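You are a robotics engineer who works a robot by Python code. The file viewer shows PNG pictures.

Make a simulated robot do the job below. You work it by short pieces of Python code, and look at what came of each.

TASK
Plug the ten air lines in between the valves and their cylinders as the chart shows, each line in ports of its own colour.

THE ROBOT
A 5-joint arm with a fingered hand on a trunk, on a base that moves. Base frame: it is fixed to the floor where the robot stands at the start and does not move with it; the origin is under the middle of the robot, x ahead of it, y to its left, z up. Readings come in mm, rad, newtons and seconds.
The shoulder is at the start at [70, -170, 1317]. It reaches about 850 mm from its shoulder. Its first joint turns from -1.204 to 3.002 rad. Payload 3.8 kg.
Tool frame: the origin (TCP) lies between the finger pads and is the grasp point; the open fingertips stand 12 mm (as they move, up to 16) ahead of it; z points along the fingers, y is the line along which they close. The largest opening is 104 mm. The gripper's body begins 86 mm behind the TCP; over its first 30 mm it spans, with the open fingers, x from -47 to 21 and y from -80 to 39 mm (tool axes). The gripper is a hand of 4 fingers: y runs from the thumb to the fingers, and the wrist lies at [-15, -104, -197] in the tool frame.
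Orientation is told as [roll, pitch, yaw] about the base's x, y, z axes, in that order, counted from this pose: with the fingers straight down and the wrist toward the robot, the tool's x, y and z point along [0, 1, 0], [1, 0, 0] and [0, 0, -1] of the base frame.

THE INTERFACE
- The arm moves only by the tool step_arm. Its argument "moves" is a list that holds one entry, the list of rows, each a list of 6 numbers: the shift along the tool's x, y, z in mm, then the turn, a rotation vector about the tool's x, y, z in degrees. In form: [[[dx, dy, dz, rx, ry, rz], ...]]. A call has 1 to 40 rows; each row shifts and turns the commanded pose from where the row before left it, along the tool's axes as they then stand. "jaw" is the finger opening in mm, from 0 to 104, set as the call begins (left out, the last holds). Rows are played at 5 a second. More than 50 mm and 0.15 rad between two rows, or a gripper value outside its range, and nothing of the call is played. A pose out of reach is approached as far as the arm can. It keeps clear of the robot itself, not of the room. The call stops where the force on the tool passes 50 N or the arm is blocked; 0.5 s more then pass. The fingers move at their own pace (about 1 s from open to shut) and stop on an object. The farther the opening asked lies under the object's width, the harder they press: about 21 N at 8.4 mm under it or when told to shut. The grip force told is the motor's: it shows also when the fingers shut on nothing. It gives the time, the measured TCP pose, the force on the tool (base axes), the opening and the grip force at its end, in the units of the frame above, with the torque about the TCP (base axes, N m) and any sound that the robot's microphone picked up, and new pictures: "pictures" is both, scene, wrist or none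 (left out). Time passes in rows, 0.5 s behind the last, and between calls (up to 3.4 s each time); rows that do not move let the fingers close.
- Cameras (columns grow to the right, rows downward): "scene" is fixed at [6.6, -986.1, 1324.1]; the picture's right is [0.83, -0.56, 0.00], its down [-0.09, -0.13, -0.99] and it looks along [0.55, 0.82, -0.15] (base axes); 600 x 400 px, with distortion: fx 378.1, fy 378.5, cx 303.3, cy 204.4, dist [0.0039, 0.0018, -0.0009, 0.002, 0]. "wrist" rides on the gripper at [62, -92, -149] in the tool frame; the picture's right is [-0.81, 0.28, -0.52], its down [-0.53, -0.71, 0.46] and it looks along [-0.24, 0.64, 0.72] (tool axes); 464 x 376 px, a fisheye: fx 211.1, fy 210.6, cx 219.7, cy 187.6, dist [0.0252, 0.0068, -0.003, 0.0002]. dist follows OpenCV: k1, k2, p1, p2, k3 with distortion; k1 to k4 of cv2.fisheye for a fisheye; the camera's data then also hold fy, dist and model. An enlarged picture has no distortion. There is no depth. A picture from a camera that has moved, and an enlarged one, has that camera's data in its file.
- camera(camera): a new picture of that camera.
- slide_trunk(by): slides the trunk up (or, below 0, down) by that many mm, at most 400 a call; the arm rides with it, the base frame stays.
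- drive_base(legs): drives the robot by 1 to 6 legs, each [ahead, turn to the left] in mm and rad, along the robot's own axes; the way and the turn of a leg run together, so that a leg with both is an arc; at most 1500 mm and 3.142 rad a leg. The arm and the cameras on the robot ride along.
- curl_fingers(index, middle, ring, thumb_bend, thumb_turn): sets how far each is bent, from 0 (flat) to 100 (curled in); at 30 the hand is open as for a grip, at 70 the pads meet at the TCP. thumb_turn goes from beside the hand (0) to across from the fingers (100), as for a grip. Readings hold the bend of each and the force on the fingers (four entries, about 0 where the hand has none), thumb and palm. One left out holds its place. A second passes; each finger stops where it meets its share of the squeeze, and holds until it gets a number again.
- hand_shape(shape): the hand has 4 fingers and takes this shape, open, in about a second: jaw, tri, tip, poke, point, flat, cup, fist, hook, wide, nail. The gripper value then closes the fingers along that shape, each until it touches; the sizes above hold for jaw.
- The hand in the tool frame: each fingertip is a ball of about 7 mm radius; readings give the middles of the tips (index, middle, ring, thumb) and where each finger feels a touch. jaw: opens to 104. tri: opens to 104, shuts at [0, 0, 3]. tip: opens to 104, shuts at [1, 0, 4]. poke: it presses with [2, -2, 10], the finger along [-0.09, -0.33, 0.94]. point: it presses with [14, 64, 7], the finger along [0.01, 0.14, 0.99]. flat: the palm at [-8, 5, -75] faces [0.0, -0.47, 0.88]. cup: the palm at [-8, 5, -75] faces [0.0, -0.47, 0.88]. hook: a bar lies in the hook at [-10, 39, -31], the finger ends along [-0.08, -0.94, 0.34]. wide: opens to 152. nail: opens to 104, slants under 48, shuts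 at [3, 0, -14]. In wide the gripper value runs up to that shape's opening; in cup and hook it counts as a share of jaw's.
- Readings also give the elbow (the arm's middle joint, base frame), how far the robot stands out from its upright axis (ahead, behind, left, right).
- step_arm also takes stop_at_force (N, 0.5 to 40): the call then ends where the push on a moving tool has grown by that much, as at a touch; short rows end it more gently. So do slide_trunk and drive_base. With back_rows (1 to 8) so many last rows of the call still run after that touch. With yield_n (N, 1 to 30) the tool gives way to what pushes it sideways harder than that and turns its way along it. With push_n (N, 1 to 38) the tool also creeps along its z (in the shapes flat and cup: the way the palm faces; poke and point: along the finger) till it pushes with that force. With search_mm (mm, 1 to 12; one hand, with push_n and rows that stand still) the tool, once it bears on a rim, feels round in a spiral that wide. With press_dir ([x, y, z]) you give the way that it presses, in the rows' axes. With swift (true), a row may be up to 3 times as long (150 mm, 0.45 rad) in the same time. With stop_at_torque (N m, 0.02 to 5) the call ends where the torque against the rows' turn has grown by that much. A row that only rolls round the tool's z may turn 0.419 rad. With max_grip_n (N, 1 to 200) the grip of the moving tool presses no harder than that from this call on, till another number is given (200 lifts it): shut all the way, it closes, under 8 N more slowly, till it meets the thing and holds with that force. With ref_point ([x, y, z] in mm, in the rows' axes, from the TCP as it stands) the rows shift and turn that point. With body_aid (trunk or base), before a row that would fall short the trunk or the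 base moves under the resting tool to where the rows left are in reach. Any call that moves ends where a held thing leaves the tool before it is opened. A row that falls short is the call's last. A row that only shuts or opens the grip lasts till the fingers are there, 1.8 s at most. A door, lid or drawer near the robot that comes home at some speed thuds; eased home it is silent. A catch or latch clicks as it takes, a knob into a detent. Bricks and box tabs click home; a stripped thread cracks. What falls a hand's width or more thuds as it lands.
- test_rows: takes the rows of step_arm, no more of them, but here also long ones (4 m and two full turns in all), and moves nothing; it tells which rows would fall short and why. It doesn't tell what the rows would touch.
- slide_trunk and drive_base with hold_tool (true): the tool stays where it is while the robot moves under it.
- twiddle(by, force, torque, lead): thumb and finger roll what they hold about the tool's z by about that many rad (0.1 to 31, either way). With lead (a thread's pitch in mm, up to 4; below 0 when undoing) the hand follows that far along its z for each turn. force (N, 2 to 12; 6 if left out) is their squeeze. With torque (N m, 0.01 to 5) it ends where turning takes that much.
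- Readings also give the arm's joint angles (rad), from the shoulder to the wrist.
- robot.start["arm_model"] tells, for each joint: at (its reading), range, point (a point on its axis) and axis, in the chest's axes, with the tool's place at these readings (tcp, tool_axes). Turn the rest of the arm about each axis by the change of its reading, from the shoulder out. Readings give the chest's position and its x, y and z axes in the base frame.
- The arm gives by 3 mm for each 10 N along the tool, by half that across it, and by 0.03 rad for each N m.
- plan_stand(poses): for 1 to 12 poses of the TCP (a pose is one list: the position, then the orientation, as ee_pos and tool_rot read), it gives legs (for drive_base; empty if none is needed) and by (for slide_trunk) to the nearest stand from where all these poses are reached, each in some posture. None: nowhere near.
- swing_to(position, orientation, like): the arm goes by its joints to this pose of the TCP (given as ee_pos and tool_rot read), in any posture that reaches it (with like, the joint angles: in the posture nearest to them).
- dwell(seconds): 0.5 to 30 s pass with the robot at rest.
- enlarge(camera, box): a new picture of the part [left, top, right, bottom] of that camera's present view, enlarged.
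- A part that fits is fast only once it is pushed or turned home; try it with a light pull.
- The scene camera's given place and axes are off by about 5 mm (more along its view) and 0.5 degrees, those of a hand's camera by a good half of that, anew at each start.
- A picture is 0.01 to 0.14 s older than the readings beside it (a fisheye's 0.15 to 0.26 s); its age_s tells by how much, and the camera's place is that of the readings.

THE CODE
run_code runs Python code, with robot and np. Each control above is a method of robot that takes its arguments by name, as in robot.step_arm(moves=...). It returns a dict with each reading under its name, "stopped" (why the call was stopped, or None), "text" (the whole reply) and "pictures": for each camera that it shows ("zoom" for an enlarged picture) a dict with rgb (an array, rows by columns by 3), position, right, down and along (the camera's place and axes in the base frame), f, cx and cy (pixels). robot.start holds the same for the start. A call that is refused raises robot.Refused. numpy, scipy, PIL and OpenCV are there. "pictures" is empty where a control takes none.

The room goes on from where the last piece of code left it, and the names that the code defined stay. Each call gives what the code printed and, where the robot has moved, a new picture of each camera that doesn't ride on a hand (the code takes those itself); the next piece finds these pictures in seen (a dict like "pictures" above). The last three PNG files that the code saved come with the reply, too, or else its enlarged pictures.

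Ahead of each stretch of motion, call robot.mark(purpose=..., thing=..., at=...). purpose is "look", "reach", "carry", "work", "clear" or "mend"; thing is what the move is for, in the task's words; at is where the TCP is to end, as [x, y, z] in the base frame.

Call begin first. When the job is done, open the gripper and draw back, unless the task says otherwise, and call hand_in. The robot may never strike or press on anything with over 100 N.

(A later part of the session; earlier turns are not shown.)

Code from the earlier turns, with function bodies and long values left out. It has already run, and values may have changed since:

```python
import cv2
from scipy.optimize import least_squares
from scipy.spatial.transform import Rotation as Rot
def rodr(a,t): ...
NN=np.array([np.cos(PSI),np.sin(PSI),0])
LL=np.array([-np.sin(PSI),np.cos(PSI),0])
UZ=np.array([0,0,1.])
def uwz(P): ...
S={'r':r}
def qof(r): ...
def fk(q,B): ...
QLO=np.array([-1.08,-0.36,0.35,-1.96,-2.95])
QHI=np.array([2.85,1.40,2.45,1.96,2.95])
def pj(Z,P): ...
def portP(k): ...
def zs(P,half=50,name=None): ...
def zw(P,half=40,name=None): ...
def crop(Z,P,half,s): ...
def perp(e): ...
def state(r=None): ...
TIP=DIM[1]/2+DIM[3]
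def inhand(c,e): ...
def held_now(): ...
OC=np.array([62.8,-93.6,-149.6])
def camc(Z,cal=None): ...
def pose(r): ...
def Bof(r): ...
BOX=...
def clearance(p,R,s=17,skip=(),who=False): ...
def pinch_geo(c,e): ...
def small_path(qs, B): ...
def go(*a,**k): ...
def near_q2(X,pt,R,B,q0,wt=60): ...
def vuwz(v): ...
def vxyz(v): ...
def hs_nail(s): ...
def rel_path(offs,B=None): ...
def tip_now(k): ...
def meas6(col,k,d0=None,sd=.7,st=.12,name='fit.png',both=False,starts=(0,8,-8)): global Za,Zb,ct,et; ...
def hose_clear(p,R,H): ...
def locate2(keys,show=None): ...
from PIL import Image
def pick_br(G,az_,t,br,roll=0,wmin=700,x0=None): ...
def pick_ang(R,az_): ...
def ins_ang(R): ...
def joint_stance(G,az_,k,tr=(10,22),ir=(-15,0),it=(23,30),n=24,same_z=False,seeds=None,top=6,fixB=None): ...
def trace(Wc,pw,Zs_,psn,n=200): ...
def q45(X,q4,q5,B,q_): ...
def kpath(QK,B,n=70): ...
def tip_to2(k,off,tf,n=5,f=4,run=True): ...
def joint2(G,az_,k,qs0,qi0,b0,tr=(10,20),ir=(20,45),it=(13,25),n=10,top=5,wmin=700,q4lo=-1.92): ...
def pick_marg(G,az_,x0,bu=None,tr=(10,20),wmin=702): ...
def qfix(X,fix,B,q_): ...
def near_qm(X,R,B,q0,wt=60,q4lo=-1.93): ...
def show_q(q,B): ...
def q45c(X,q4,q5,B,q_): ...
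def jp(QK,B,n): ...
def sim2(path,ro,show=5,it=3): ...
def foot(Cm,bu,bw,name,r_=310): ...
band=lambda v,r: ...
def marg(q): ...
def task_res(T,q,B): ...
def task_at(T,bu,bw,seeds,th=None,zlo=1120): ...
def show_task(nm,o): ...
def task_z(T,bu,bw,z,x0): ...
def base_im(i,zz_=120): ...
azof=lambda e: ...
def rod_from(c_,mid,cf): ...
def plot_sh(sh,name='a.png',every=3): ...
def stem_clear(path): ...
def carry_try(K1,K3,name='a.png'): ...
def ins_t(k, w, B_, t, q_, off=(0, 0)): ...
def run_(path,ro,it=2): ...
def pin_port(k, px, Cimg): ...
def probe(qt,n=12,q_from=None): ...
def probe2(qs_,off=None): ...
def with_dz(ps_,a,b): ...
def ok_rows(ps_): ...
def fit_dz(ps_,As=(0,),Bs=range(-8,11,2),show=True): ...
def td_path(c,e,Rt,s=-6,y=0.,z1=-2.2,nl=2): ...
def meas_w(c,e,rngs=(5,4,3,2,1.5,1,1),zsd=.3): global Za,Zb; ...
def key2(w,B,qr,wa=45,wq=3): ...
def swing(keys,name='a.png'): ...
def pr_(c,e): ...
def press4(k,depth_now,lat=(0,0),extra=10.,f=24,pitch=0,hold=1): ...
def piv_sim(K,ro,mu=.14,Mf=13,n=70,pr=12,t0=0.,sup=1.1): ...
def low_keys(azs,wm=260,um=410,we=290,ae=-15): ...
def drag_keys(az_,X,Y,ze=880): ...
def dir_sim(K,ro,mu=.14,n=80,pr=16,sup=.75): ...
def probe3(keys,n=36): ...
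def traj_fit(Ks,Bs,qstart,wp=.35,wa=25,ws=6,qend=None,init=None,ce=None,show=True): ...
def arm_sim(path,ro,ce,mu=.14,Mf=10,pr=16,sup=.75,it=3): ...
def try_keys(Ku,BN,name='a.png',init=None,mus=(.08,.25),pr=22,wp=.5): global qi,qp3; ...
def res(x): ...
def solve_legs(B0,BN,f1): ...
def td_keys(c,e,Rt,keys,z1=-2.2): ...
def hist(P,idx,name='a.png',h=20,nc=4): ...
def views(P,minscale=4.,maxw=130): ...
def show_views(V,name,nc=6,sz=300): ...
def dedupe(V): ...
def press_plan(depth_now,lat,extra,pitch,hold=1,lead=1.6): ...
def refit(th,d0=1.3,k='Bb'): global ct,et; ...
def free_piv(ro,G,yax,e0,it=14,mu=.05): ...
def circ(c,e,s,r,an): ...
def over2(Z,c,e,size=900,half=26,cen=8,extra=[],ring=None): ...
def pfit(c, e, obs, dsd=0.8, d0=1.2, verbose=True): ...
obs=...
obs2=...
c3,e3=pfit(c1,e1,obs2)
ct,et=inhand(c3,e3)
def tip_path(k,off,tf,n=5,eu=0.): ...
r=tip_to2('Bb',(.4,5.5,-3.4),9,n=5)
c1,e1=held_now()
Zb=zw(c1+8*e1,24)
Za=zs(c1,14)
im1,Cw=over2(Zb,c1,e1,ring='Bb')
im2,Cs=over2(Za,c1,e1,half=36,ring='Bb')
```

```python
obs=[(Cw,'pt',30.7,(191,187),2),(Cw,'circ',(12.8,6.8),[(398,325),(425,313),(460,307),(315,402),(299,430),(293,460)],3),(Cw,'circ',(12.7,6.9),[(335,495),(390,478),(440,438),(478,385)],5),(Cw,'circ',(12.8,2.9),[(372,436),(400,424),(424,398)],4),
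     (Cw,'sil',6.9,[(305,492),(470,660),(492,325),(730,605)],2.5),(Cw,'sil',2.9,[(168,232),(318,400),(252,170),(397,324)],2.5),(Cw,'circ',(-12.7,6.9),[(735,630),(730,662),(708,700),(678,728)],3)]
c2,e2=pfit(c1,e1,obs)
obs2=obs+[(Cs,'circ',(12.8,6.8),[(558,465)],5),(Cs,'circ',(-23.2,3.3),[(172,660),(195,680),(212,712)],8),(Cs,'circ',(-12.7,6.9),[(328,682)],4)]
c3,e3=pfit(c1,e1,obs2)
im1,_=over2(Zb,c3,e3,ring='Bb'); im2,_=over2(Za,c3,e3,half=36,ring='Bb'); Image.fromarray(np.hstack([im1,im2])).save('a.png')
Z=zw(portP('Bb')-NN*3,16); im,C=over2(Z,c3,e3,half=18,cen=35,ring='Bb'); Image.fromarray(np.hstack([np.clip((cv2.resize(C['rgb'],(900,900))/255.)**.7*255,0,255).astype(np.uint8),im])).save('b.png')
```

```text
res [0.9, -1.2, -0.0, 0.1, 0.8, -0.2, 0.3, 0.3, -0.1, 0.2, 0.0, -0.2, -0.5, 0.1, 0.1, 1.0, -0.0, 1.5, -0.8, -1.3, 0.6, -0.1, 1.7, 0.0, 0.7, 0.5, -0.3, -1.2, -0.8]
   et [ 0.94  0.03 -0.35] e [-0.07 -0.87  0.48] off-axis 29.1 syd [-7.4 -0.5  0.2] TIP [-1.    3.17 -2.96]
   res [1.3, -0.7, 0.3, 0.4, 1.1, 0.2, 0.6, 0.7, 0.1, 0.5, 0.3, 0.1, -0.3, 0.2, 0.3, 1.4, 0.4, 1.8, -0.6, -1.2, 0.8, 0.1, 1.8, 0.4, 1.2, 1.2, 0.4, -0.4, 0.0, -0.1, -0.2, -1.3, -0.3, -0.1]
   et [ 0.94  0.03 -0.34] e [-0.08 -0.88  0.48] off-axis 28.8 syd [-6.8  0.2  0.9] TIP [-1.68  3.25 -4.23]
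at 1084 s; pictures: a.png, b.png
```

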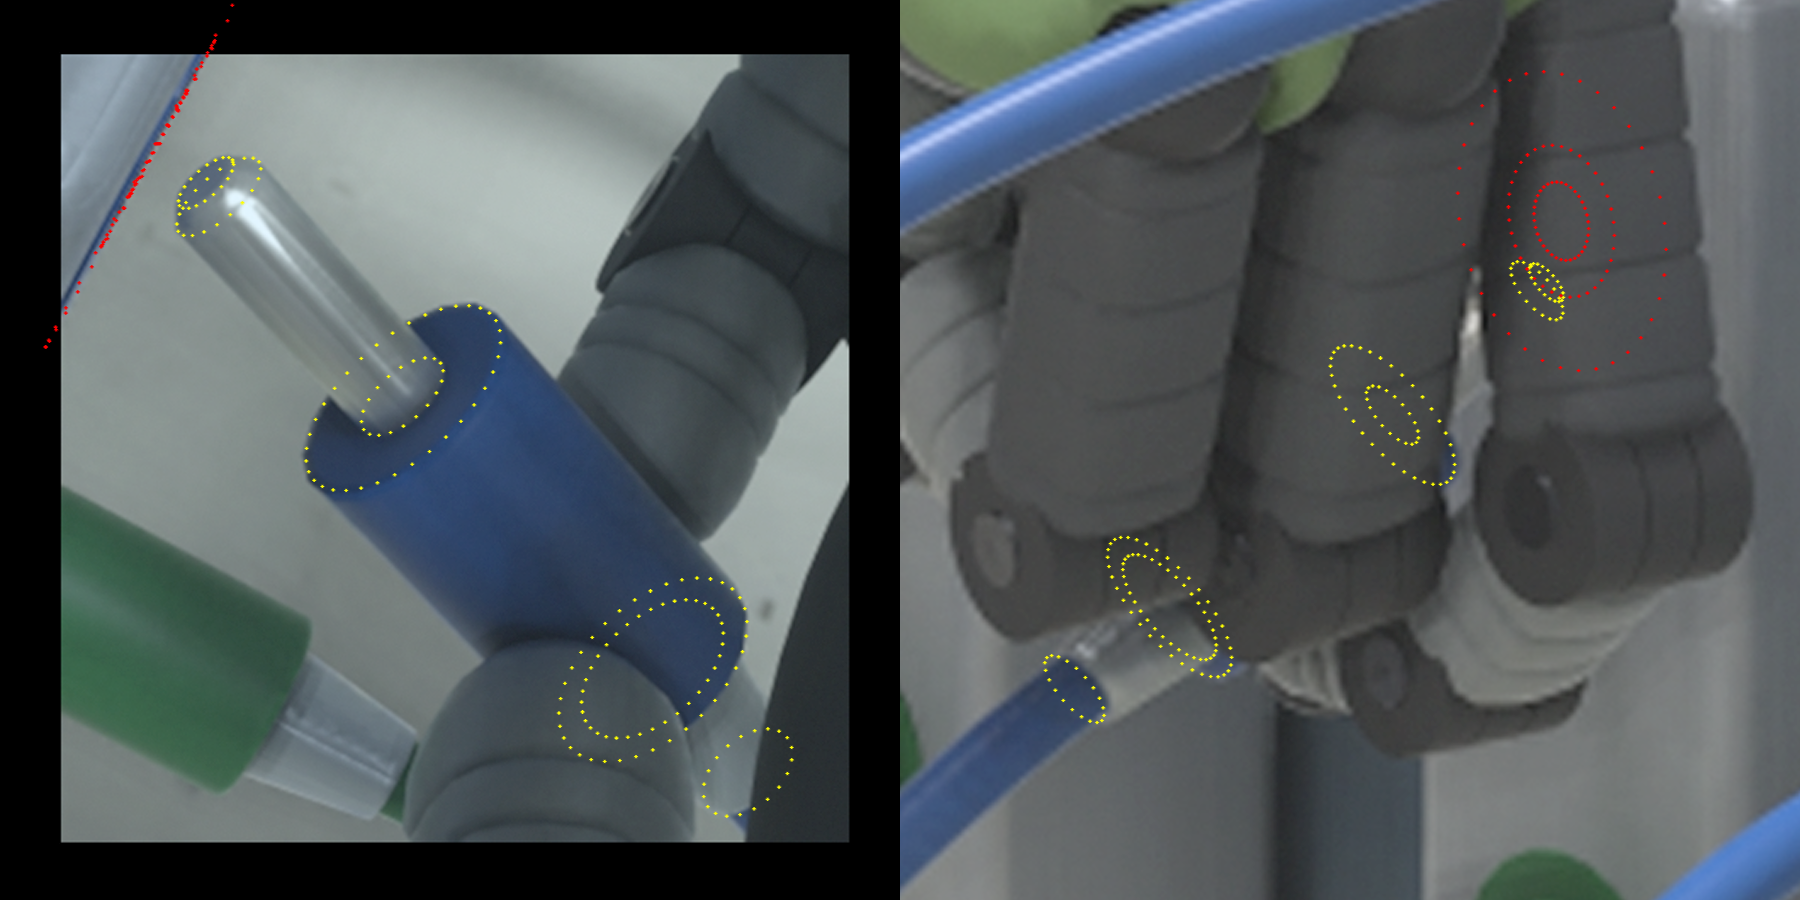

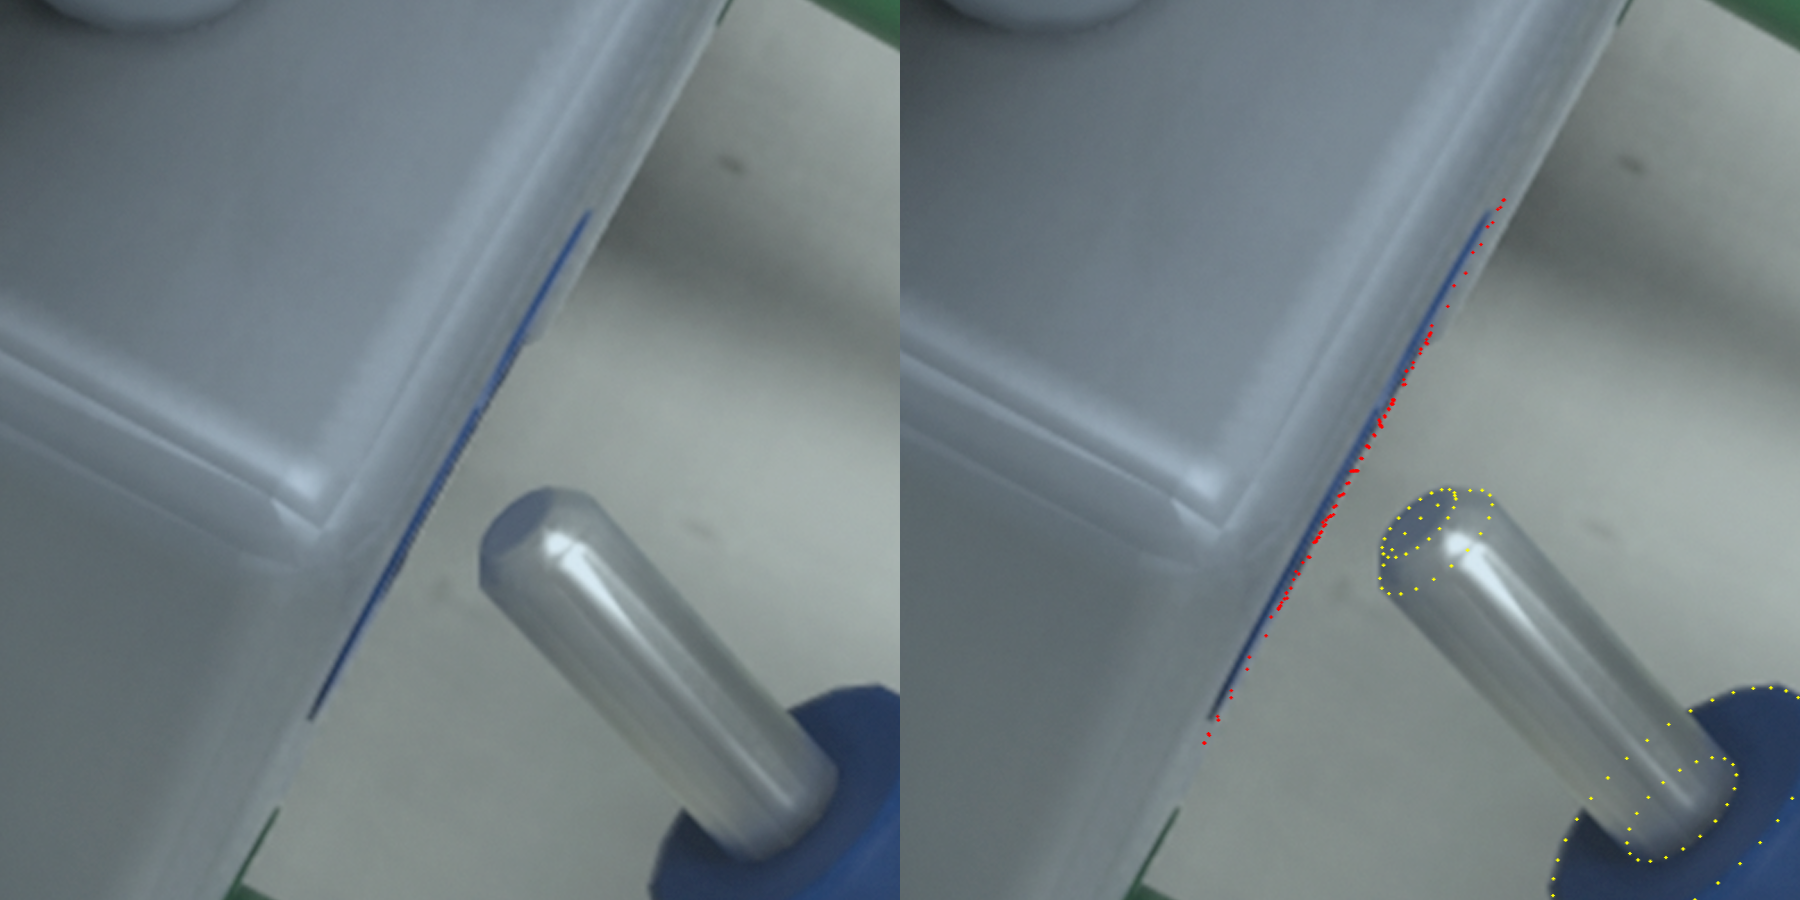

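```python
Xs=c3+e3*22; Z=zs(Xs,8); o,M=camc(Z)
C=crop(Z,Xs,int(12*Z['f']/np.linalg.norm(Xs-o)),900/(2*int(12*Z['f']/np.linalg.norm(Xs-o)))); raw=np.clip((cv2.resize(C['rgb'],(900,900))/255.)**.8*255,0,255).astype(np.uint8); im=raw.copy()
for (c_,e_,col) in ((c3,e3,(255,255,0)),(c2,e2,(0,255,255))):
    los=(c_-o)/np.linalg.norm(c_-o); b_=np.cross(e_,los); b_/=np.linalg.norm(b_)
    for s_ in np.arange(13,30,.7):
        for sg in (1,-1): u,v=pj(C,c_+e_*s_+sg*2.9*b_); cv2.circle(im,(int(u),int(v)),2,col,-1)
for u,v in pj(C,circ(portP('Bb'),NN,0,11.6,np.arange(0,6.28,.06))): cv2.circle(im,(int(u),int(v)),2,(255,0,0),-1)
Image.fromarray(np.hstack([raw,im])).save('a.png'); print(Z['rgb'].shape)
```

```text
(396, 600, 3)
at 1084 s; pictures: a.png
```

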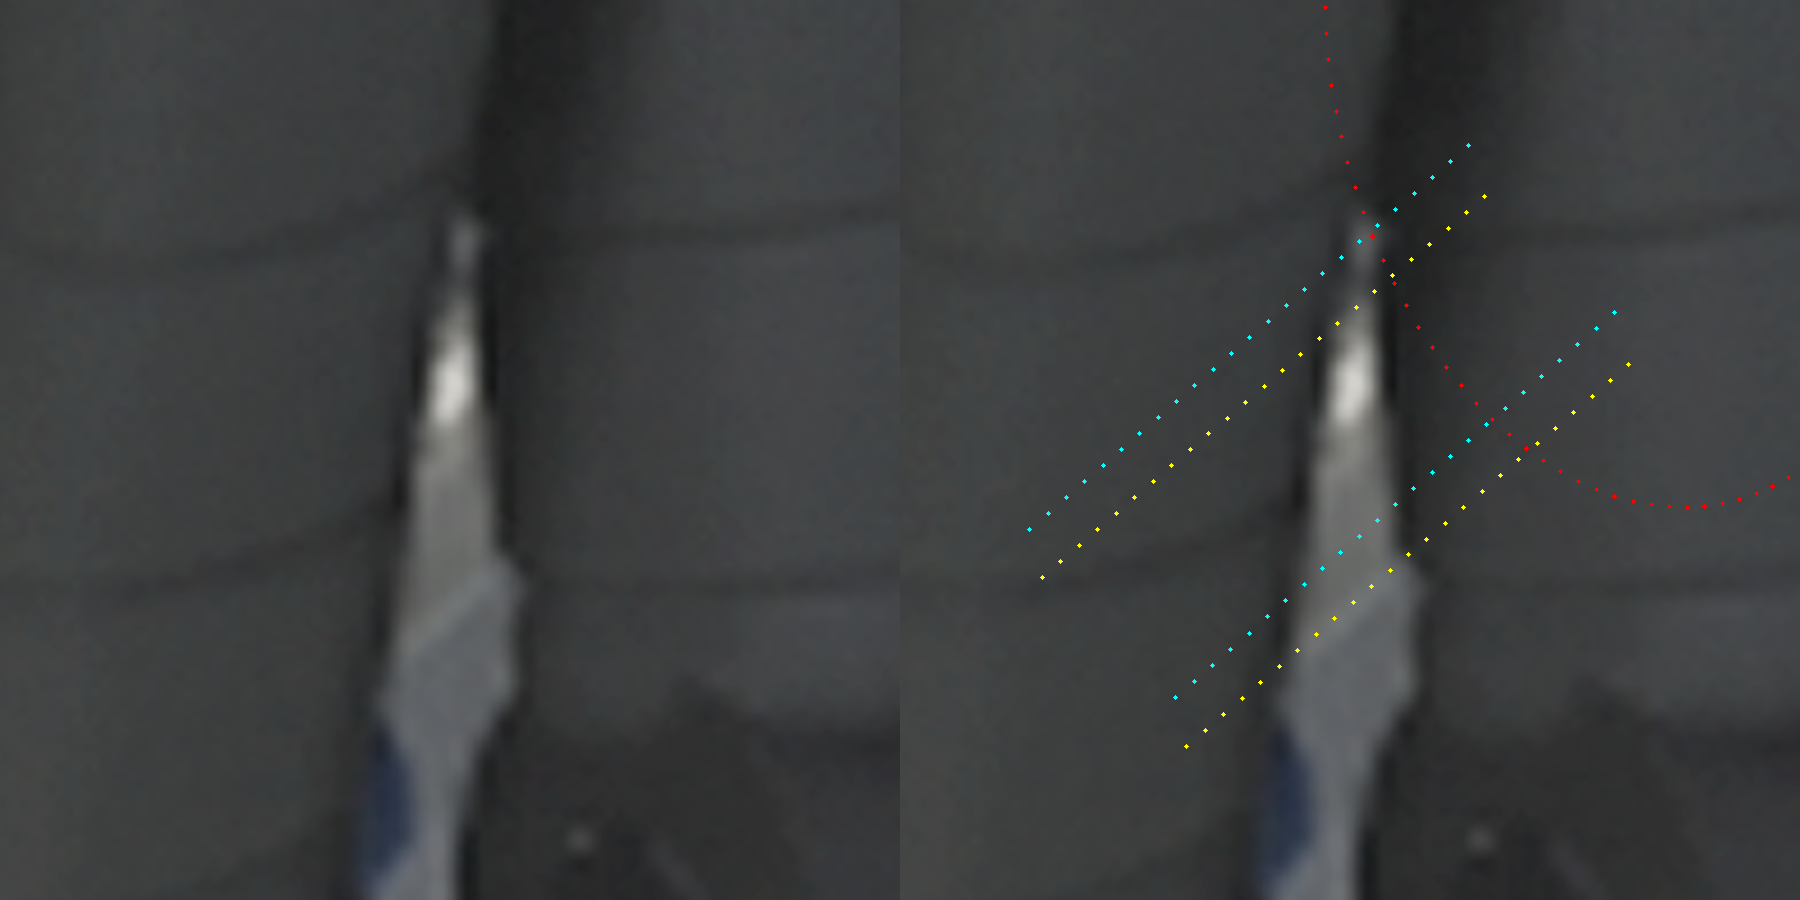

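```python
ct,et=inhand(c3-UZ*.15,e3)
def shift_rows(ds):
    B=Bof(S['r']); R=pose(S['r'])[1]; q=qof(S['r']); tp=ct+et*TIP; c,e=held_now(); T0=c+e*TIP; qs=[]
    for d in ds: q=near_q2(T0+d,tp,R,B,q); qs.append(q)
    return small_path(qs,B)
def cross_now(k='Bb'):
    t_,e_=tip_now(k); return t_,t_-e_*t_[1]/e_[1],e_
t_,x_,e_=cross_now(); print(t_,x_)
d=vxyz(np.array([0,0,-.3])-x_)+vxyz(e_)*(t_[1]-2.6)/-e_[1]
ps=shift_rows([d*.6,d]); print(vuwz(d),ok_rows(ps))
r=go(ps,stop_at_force=3); print(r['stopped']); state(); locate2(['Bg','1b','1g']); print(cross_now())
def look_tip(k='Bb',name='a.png'):
    global Cw,Cs
    c_,e_=held_now(); Zb=zw(c_+14*e_,24); Za=zs(c_,14)
    im1,Cw=over2(Zb,c_,e_,cen=16,ring=k); im2,Cs=over2(Za,c_,e_,half=30,ring=k); Image.fromarray(np.hstack([im1,im2])).save(name)
look_tip()
```

```text
[-1.68  3.25 -4.38] [-1.96  0.   -2.62]
[ 1.9  -0.65  2.67] True
t 1084.5 stop: None uwz [186.41  37.37 937.01] F(u,w,z) [ 0.16 -0.42  0.4 ] w 10.7 gf 7.2 q [ 0.76  0.71  0.46 -1.52  2.2 ] zs 1386.2 {}
   err(u,w,z) [ 1.78  0.6  -0.21] deg [-0.19 -0.43 -0.24] 2 rows
None
   tips [3.6, 11.8, -13.8] [2.8, -12.8, -15.2] ff [5.6, 0.0, 0.0, 0.1, 5.7, 0.1] bend [74.0, 100.0, 100.0, 50.0, 100.0] touch [[3.0, 6.9, -15.0], None, None, [3.2, -6.9, -14.9]] T [-0.01, -0.02, 0.02]
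   locate2 ['Bg', '1b', '1g'] corr(u,w,z) [-1.37 -0.29 -0.05] res [0.39 0.19 0.16]
(array([ 0.68,  3.13, -1.82]), array([ 0.41,  0.  , -0.11]), array([-0.08, -0.87,  0.48]))
at 1085 s; pictures: scene, a.png
```

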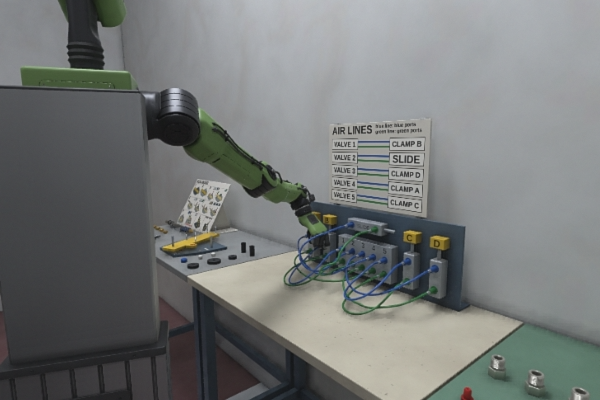

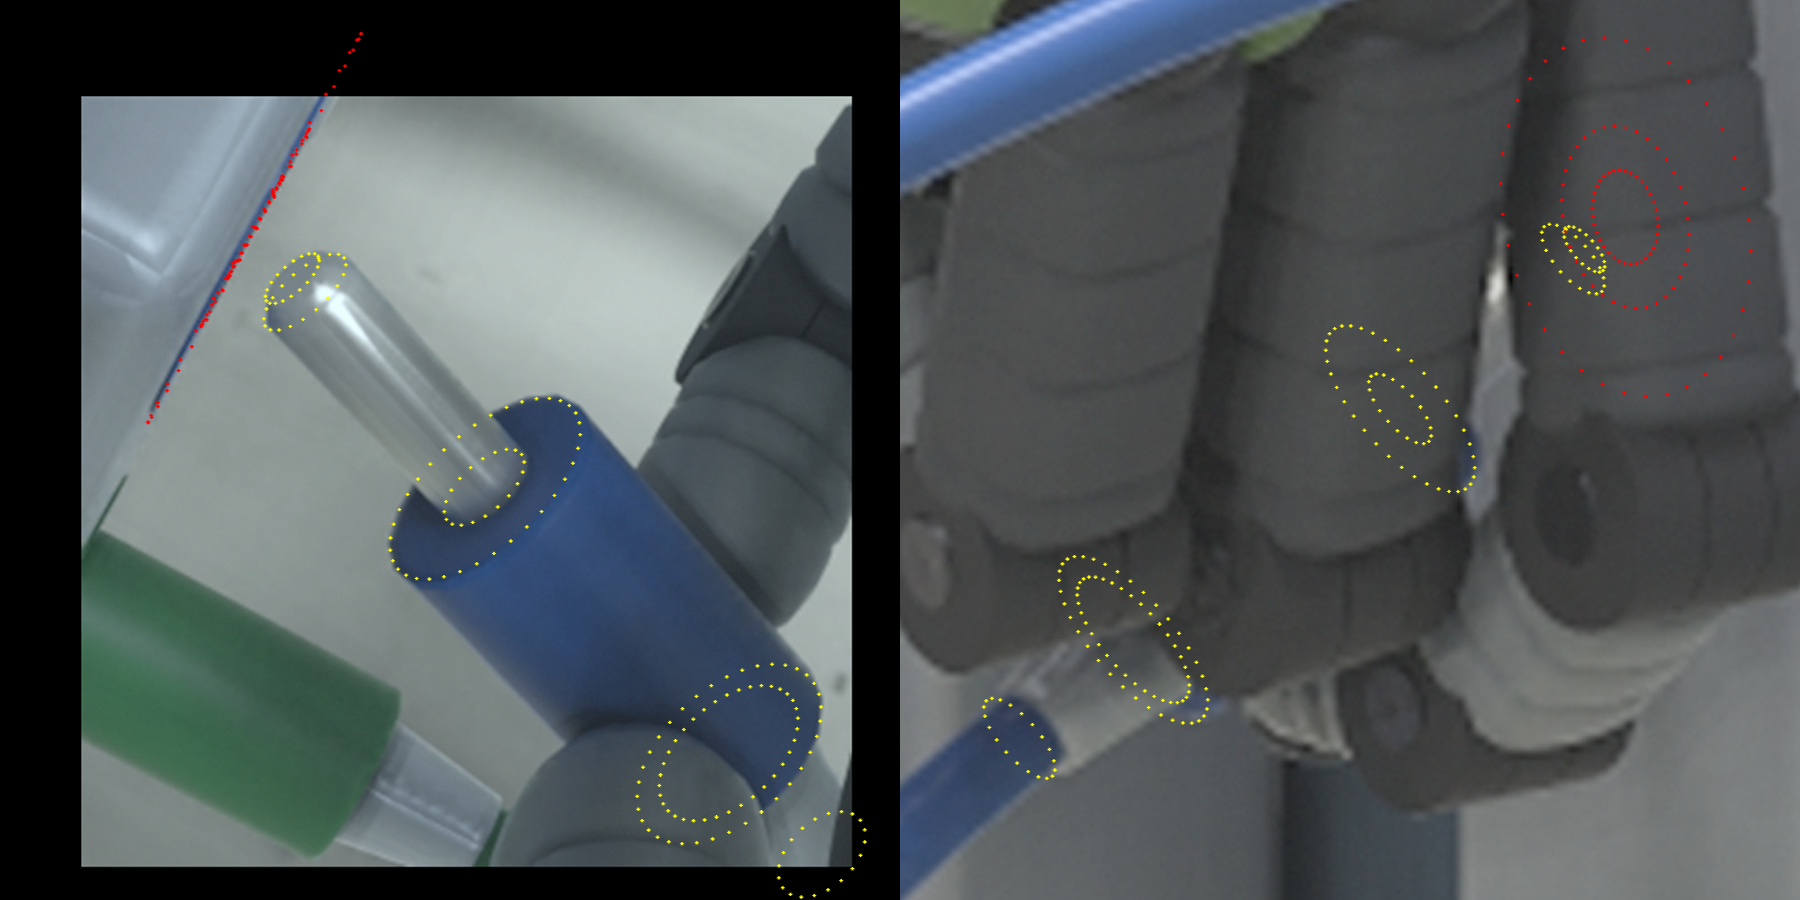

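```python
t_,x_,e_=cross_now(); ew=vxyz(e_); lat=vxyz((-.35,0,-.4))
ps=shift_rows([lat+ew*s_ for s_ in (1.5,3.2,4.6,5.8,6.6)]); print(ok_rows(ps))
robot.mark(purpose='work',thing="blue air line into Clamp B's blue port",at=(portP('Bb')-NN*14-UZ*13).tolist())
r=go(ps,stop_at_force=3); print(r['stopped']); state(); locate2(['Bg','1b','1g']); print(cross_now()); look_tip()
```

```text
True
t 1085.9 stop: None uwz [186.88  30.93 939.88] F(u,w,z) [ 0.22  0.18 -0.2 ] w 10.7 gf 6.9 q [ 0.8   0.72  0.41 -1.49  2.18] zs 1386.2 {}
   err(u,w,z) [ 2.48 -0.37  0.23] deg [ 0.34  0.22 -0.06] 5 rows
None
   tips [3.6, 11.8, -13.8] [3.4, -13.6, -15.9] ff [5.9, 0.0, 0.0, 0.0, 5.3, 0.0] bend [74.0, 100.0, 100.0, 50.0, 100.0] touch [[3.3, 6.8, -14.6], None, None, [1.8, -6.9, -14.9]] T [0.0, 0.0, 0.01]
   locate2 ['Bg', '1b', '1g'] corr(u,w,z) [-1.37  0.68  0.47] res [0.2  0.09 0.12]
(array([ 0.7 , -2.36,  1.48]), array([0.92, 0.  , 0.19]), array([-0.08, -0.88,  0.48]))
at 1086 s; pictures: scene, a.png
```

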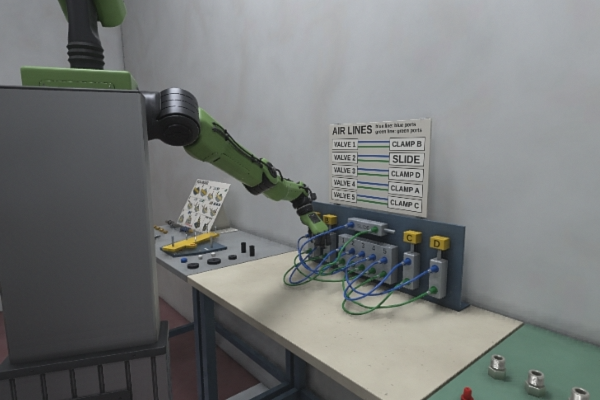

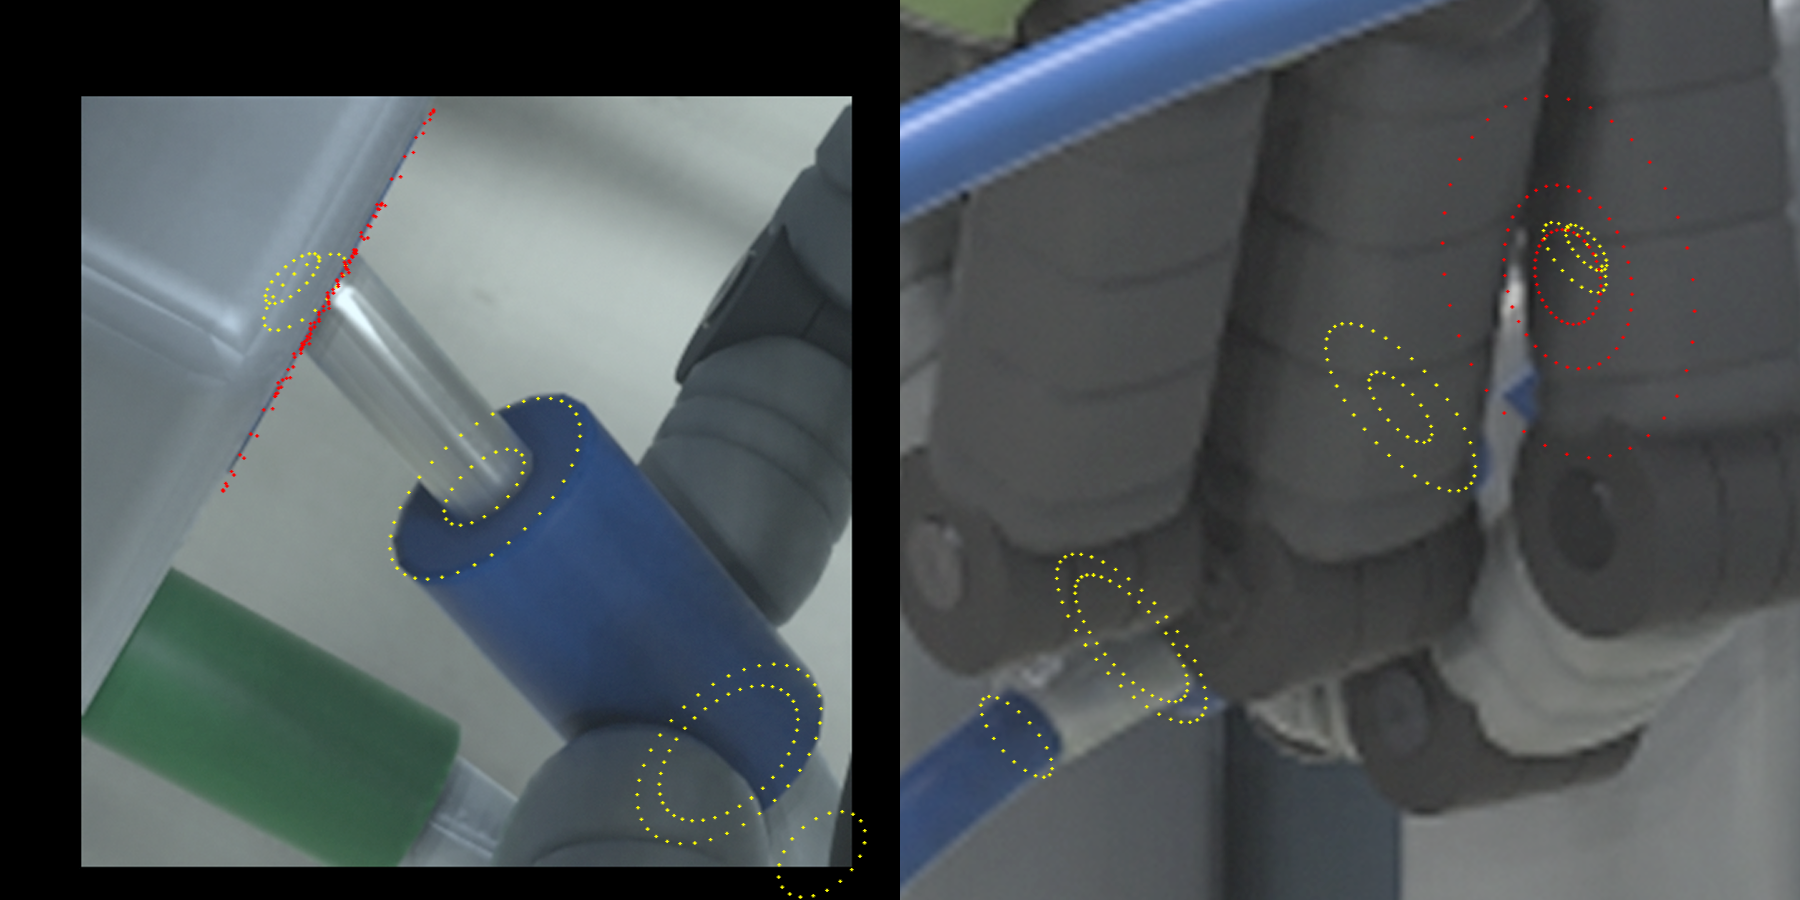

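```python
def lever(k,tf,ey,sched):
    B=Bof(S['r']); c,e=held_now(); s0=pinch_geo(c,e)[0]; L=TIP-s0; P=portP(k); p,R=pose(S['r']); q=qof(S['r']); gp=ct+et*s0; qs=[]
    ef=np.array([np.cos(np.radians(tf)),ey,np.sin(np.radians(tf))]); ef/=np.linalg.norm(ef)
    def res(q_): p_,R_=fk(q_,B); return np.r_[p_+R_@gp-(P+NN*(10-L)),150*(R_@ef-NN),3*(q_-q)]
    rv=Rot.from_matrix(fk(least_squares(res,q,bounds=(QLO+.02,QHI-.03)).x,B)[1]@R.T).as_rotvec()
    ax=np.cross(NN,e); ang=np.degrees(np.arcsin(np.linalg.norm(ax))); ax/=np.linalg.norm(ax); G=[]
    for th,dep in sched:
        d=rodr(ax,np.radians(th))@NN; f=1-th/ang; X=P+d*(dep-L); G.append(np.round(uwz(X)-uwz(c+e*s0),1).tolist()); q=near_q2(X,gp,Rot.from_rotvec(rv*f).as_matrix()@R,B,q); qs.append(q)
    print('   off-axis',ang,'pinch steps',G,'q',q); return small_path(qs,B)
ps=lever('Bb',15,.01,[(27,3.4),(24,3.6),(20,3.9),(16,4.3),(12,4.9),(9,5.6),(6.5,6.4),(4,7.4),(2,8.6),(0,10)])
print(ok_rows(ps),np.round(ins_ang(ps[-1][1])),np.round(np.min([clearance(*p_,10) for p_ in ps],0)))
if ok_rows(ps):
    r=go(ps,stop_at_force=6); print(r['stopped']); state(); locate2(['Bg','1b','1g']); Z=zw(portP('Bb')-NN*16,28,'a.png'); Z=zs(portP('Bb')-NN*25,16,'b.png')
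```

```text
off-axis 28.93902943031764 pinch steps [[-1.1, -0.1, 1.1], [-1.4, 0.5, 2.8], [-1.8, 1.1, 5.0], [-2.2, 1.4, 7.3], [-2.5, 1.4, 9.6], [-2.8, 1.0, 11.3], [-3.1, 0.4, 12.8], [-3.3, -0.5, 14.2], [-3.5, -1.6, 15.2], [-3.6, -3.0, 16.2]] q [ 0.68  0.73  0.64 -1.6   2.29]
True [ 1. 15.  8.] [14. 96. 32.]
t 1088.2 stop: None uwz [183.49  30.68 952.65] F(u,w,z) [ 0.48  5.28 -2.  ] w 9.2 gf 16.3 q [ 0.66  0.73  0.66 -1.6   2.29] zs 1386.3 {}
   err(u,w,z) [ 2.05  3.42 -3.77] deg [-0.33 -0.25  0.29] 10 rows
None
   tips [2.8, 10.6, -13.2] [2.2, -12.2, -16.4] ff [13.0, 0.0, 0.0, 0.0, 12.7, 0.0] bend [74.0, 100.0, 100.0, 50.0, 100.0] touch [[2.8, 7.0, -14.6], None, None, [1.9, -6.6, -14.9]] T [0.0, -0.02, -0.04]
   locate2 ['Bg', '1b', '1g'] corr(u,w,z) [-1.31 -0.34  1.67] res [0.35 0.12 0.15]
at 1088 s; pictures: scene, a.png, b.png
```

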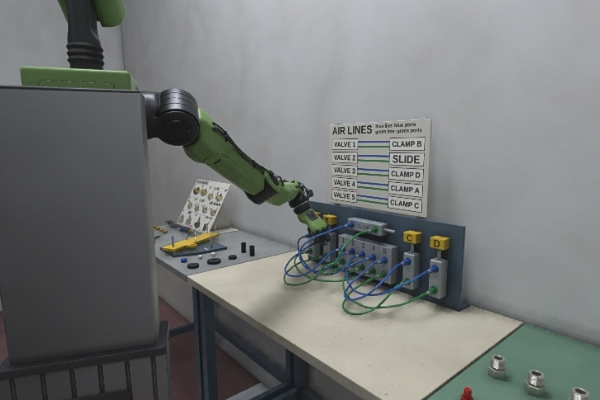

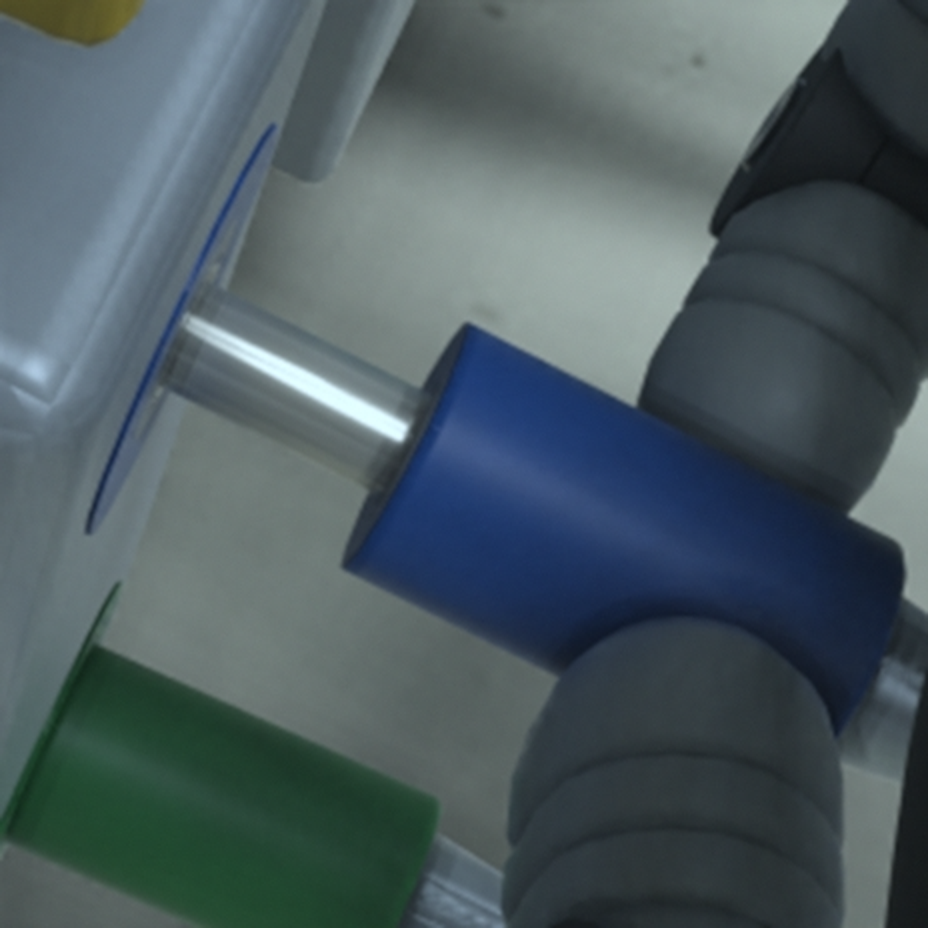

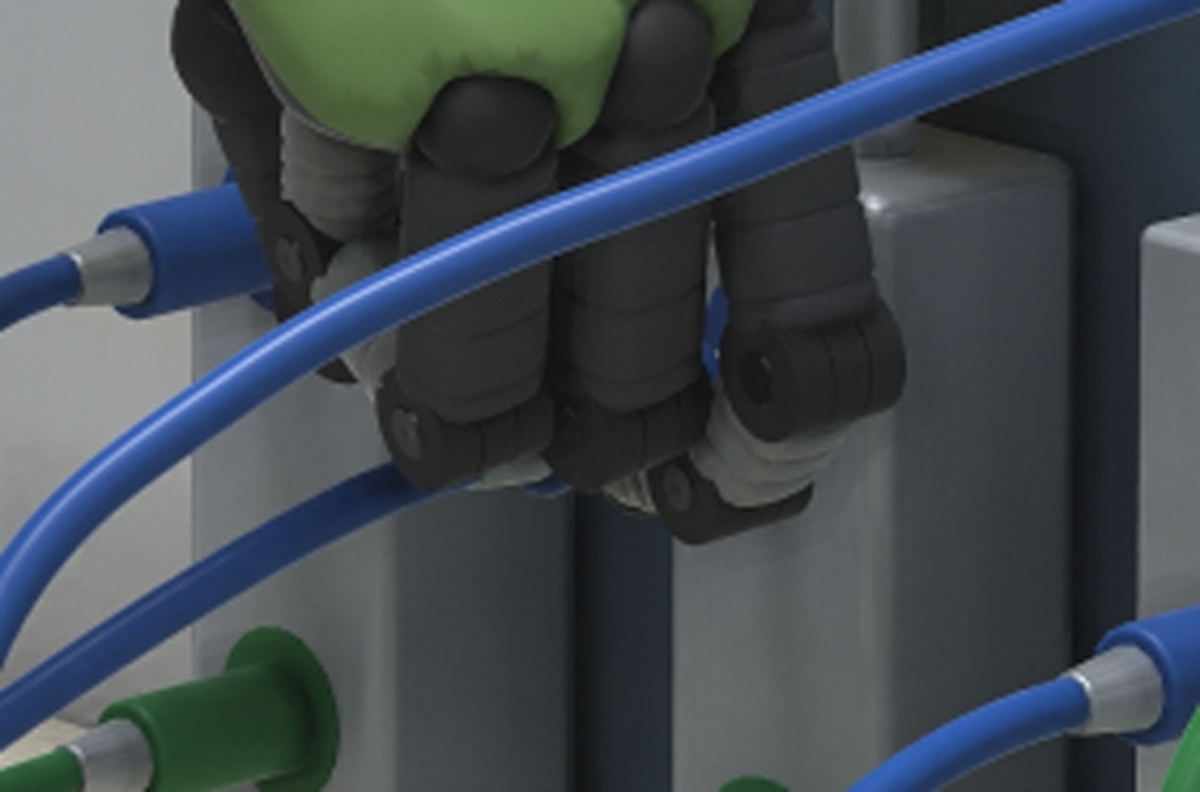

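```python
P=portP('Bb'); G=held_now()[0]+held_now()[1]*pinch_geo(*held_now())[0]; e0=(P-G)/np.linalg.norm(P-G); print('pinch rel port',uwz(G)-uwz(P),vuwz(e0))
ct,et=inhand(G+e0*6.8,e0)
c1,e1=meas6('b','Bb',d0=1.0,starts=(0,),st=.03); print(cross_now()); G=c1+e1*pinch_geo(c1,e1)[0]; print('pinch rel port',uwz(G)-uwz(P))
```

```text
pinch rel port [ 0.83 30.97 -2.6 ] [-0.03 -1.    0.08]
   et [0.97 0.07 0.24] e [-0.05 -1.    0.02] off-axis 3.1 s,y,d [-6.   0.2  0.9] TIP [-0.81 -4.78 -1.53]
(array([-0.81, -4.78, -1.53]), array([-0.57,  0.  , -1.62]), array([-0.05, -1.  ,  0.02]))
pinch rel port [ 1.07 31.86 -2.16]
at 1088 s; pictures: fit.png
```

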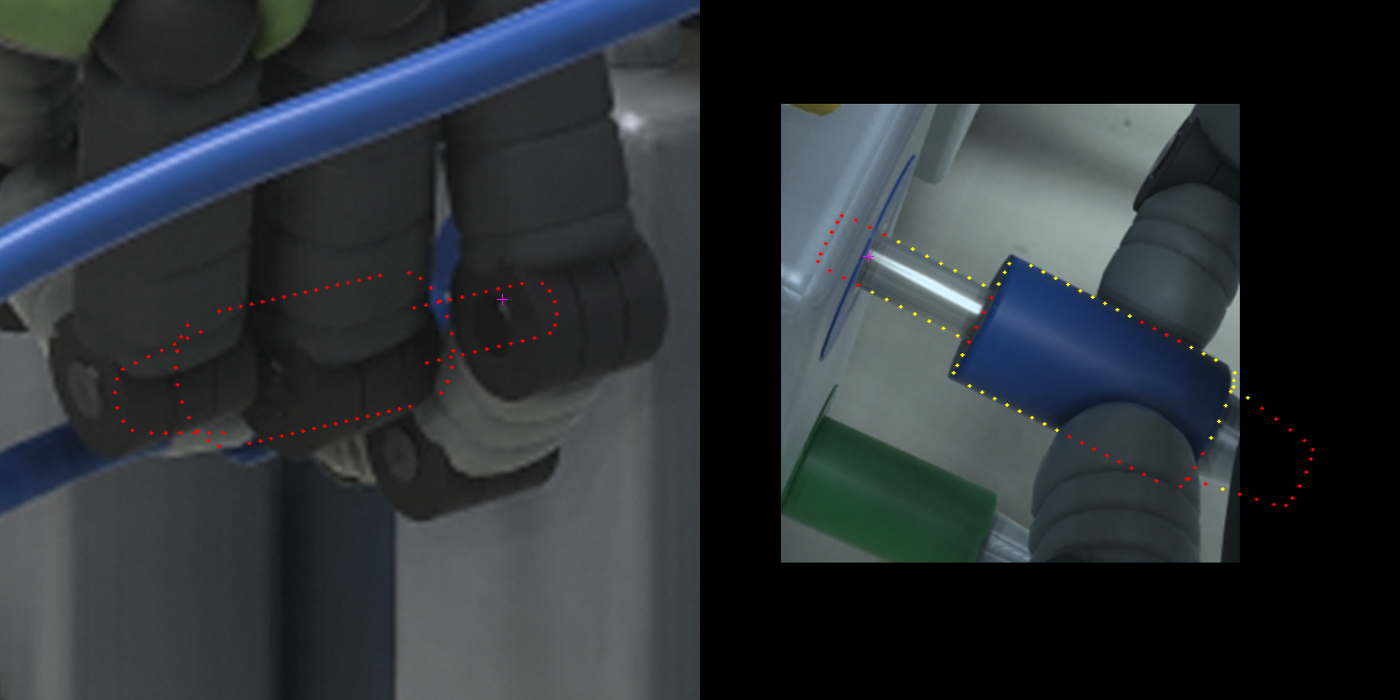

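```python
qs=rel_path([(0,.8,1.5),(-.2,1,3),(-.3,.3,4),(-.3,-1,4.2),(-.3,-2.5,3.8)])[1:]; ps=small_path(qs,Bof(S['r'])); print(ok_rows(ps))
r=go(ps,stop_at_force=7); print(r['stopped']); state(); locate2(['Bg','1b','1g']); Z=zs(portP('Bb')-NN*25,16,'b.png')
c1,e1=meas6('b','Bb',d0=2.0,starts=(0,),st=.05); print(cross_now()); G=c1+e1*pinch_geo(c1,e1)[0]; print('pinch rel port',uwz(G)-uwz(P))
```

```text
True
t 1089.7 stop: None uwz [183.01  26.46 957.27] F(u,w,z) [ 0.69  2.64 -1.5 ] w 8.1 gf 15.7 q [ 0.67  0.73  0.66 -1.6   2.29] zs 1386.3 {}
   err(u,w,z) [ 1.18 -1.45 -0.88] deg [ 0.05  0.05 -0.09] 5 rows
None
   tips [3.5, 11.3, -12.8] [2.1, -12.6, -14.5] ff [12.3, 0.0, 0.0, 0.1, 12.4, 0.1] bend [74.0, 100.0, 100.0, 50.0, 100.0] touch [[2.6, 7.3, -13.2], None, None, [2.5, -7.1, -14.1]] T [-0.04, -0.01, -0.02]
   locate2 ['Bg', '1b', '1g'] corr(u,w,z) [-1.77  1.63  1.69] res [0.31 0.18 0.  ]
   et [0.97 0.01 0.26] e [ 0.01 -1.    0.  ] off-axis 0.7 s,y,d [-5.4  0.7  1.6] TIP [ 0.12 -6.89  0.72]
(array([ 0.12, -6.89,  0.72]), array([0.03, 0.  , 0.71]), array([ 0.01, -1.  ,  0.  ]))
pinch rel port [-0.33 29.2   0.67]
at 1090 s; pictures: scene, b.png, fit.png
```

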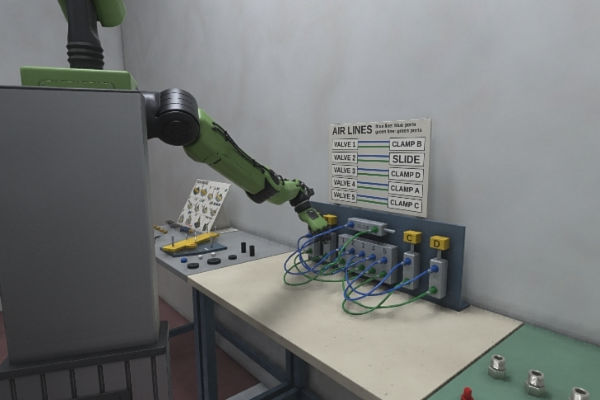

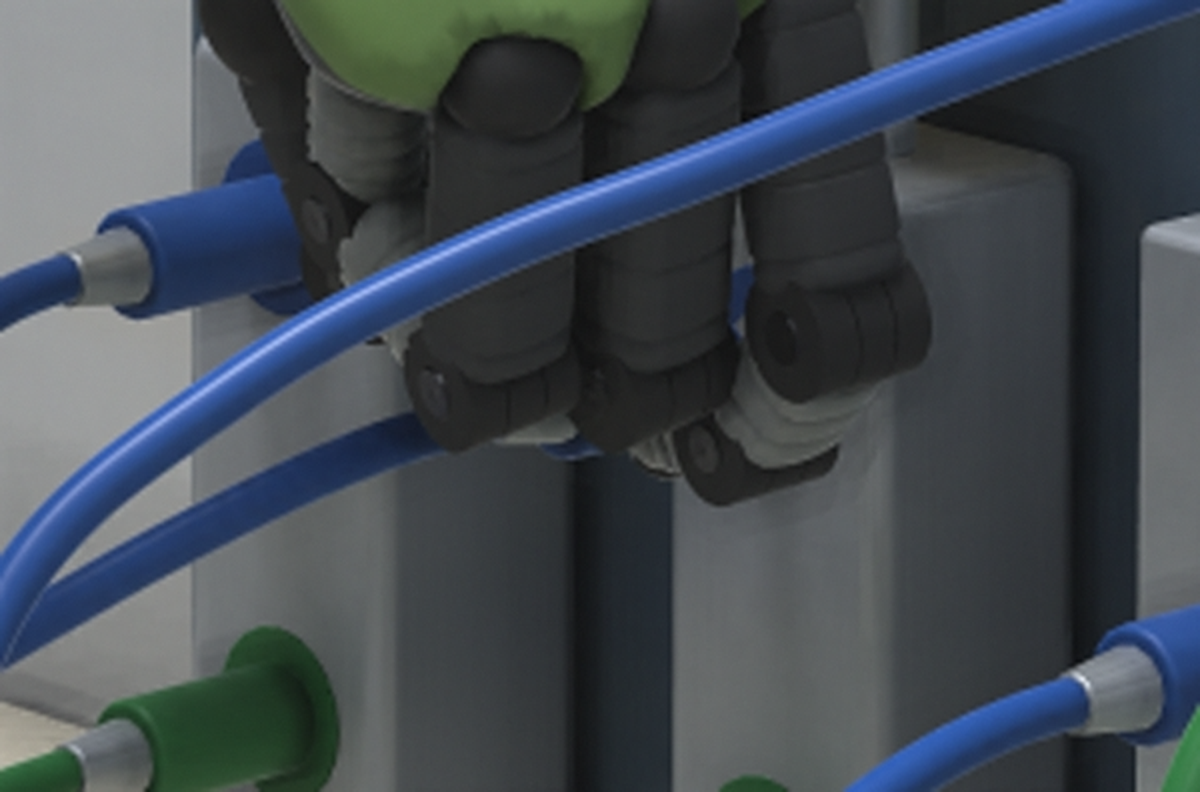

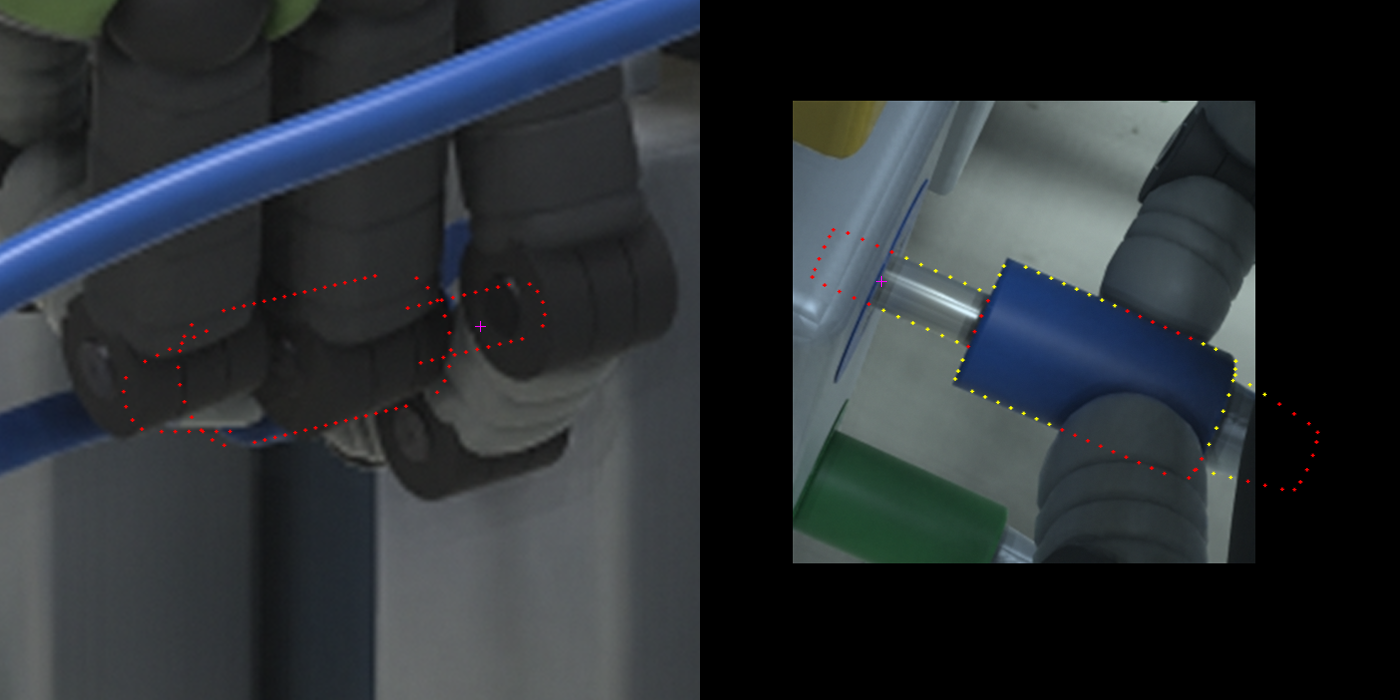

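```python
ps,qs=press_plan(6.9,(.2,-1.4),8.5,2)
print([np.round(clearance(*p_,9)).astype(int).tolist() for p_ in ps],qs[-1],ok_rows(ps))
r=go(ps,stop_at_force=24,max_grip_n=200); print(r['stopped'],r.get('heard')); state()
Z=zw(portP('Bb')-NN*10,30,'a.png')
```

```text
[[21, 114, 40], [18, 113, 39], [15, 113, 39], [12, 112, 38], [8, 112, 38], [5, 112, 38], [2, 112, 37]] [ 0.71  0.75  0.57 -1.48  2.27] True
t 1091.6 stop: None uwz [183.06  12.96 957.72] F(u,w,z) [-0.27 19.55  0.3 ] w 8.0 gf 21.4 q [ 0.69  0.74  0.59 -1.5   2.29] zs 1385.4 {'heard': 'snap'}
   err(u,w,z) [ 1.05  5.07 -0.07] deg [-0.27 -0.2  -0.3 ] 7 rows
None snap
   tips [3.5, 11.3, -12.8] [-0.2, -11.4, -15.7] ff [21.3, 0.1, 0.0, 0.0, 20.2, 0.1] bend [74.0, 100.0, 100.0, 50.0, 100.0] touch [[3.2, 7.6, -12.2], None, None, [-0.3, -6.1, -15.1]] T [0.07, -0.2, -0.18]
at 1092 s; pictures: scene, a.png
```

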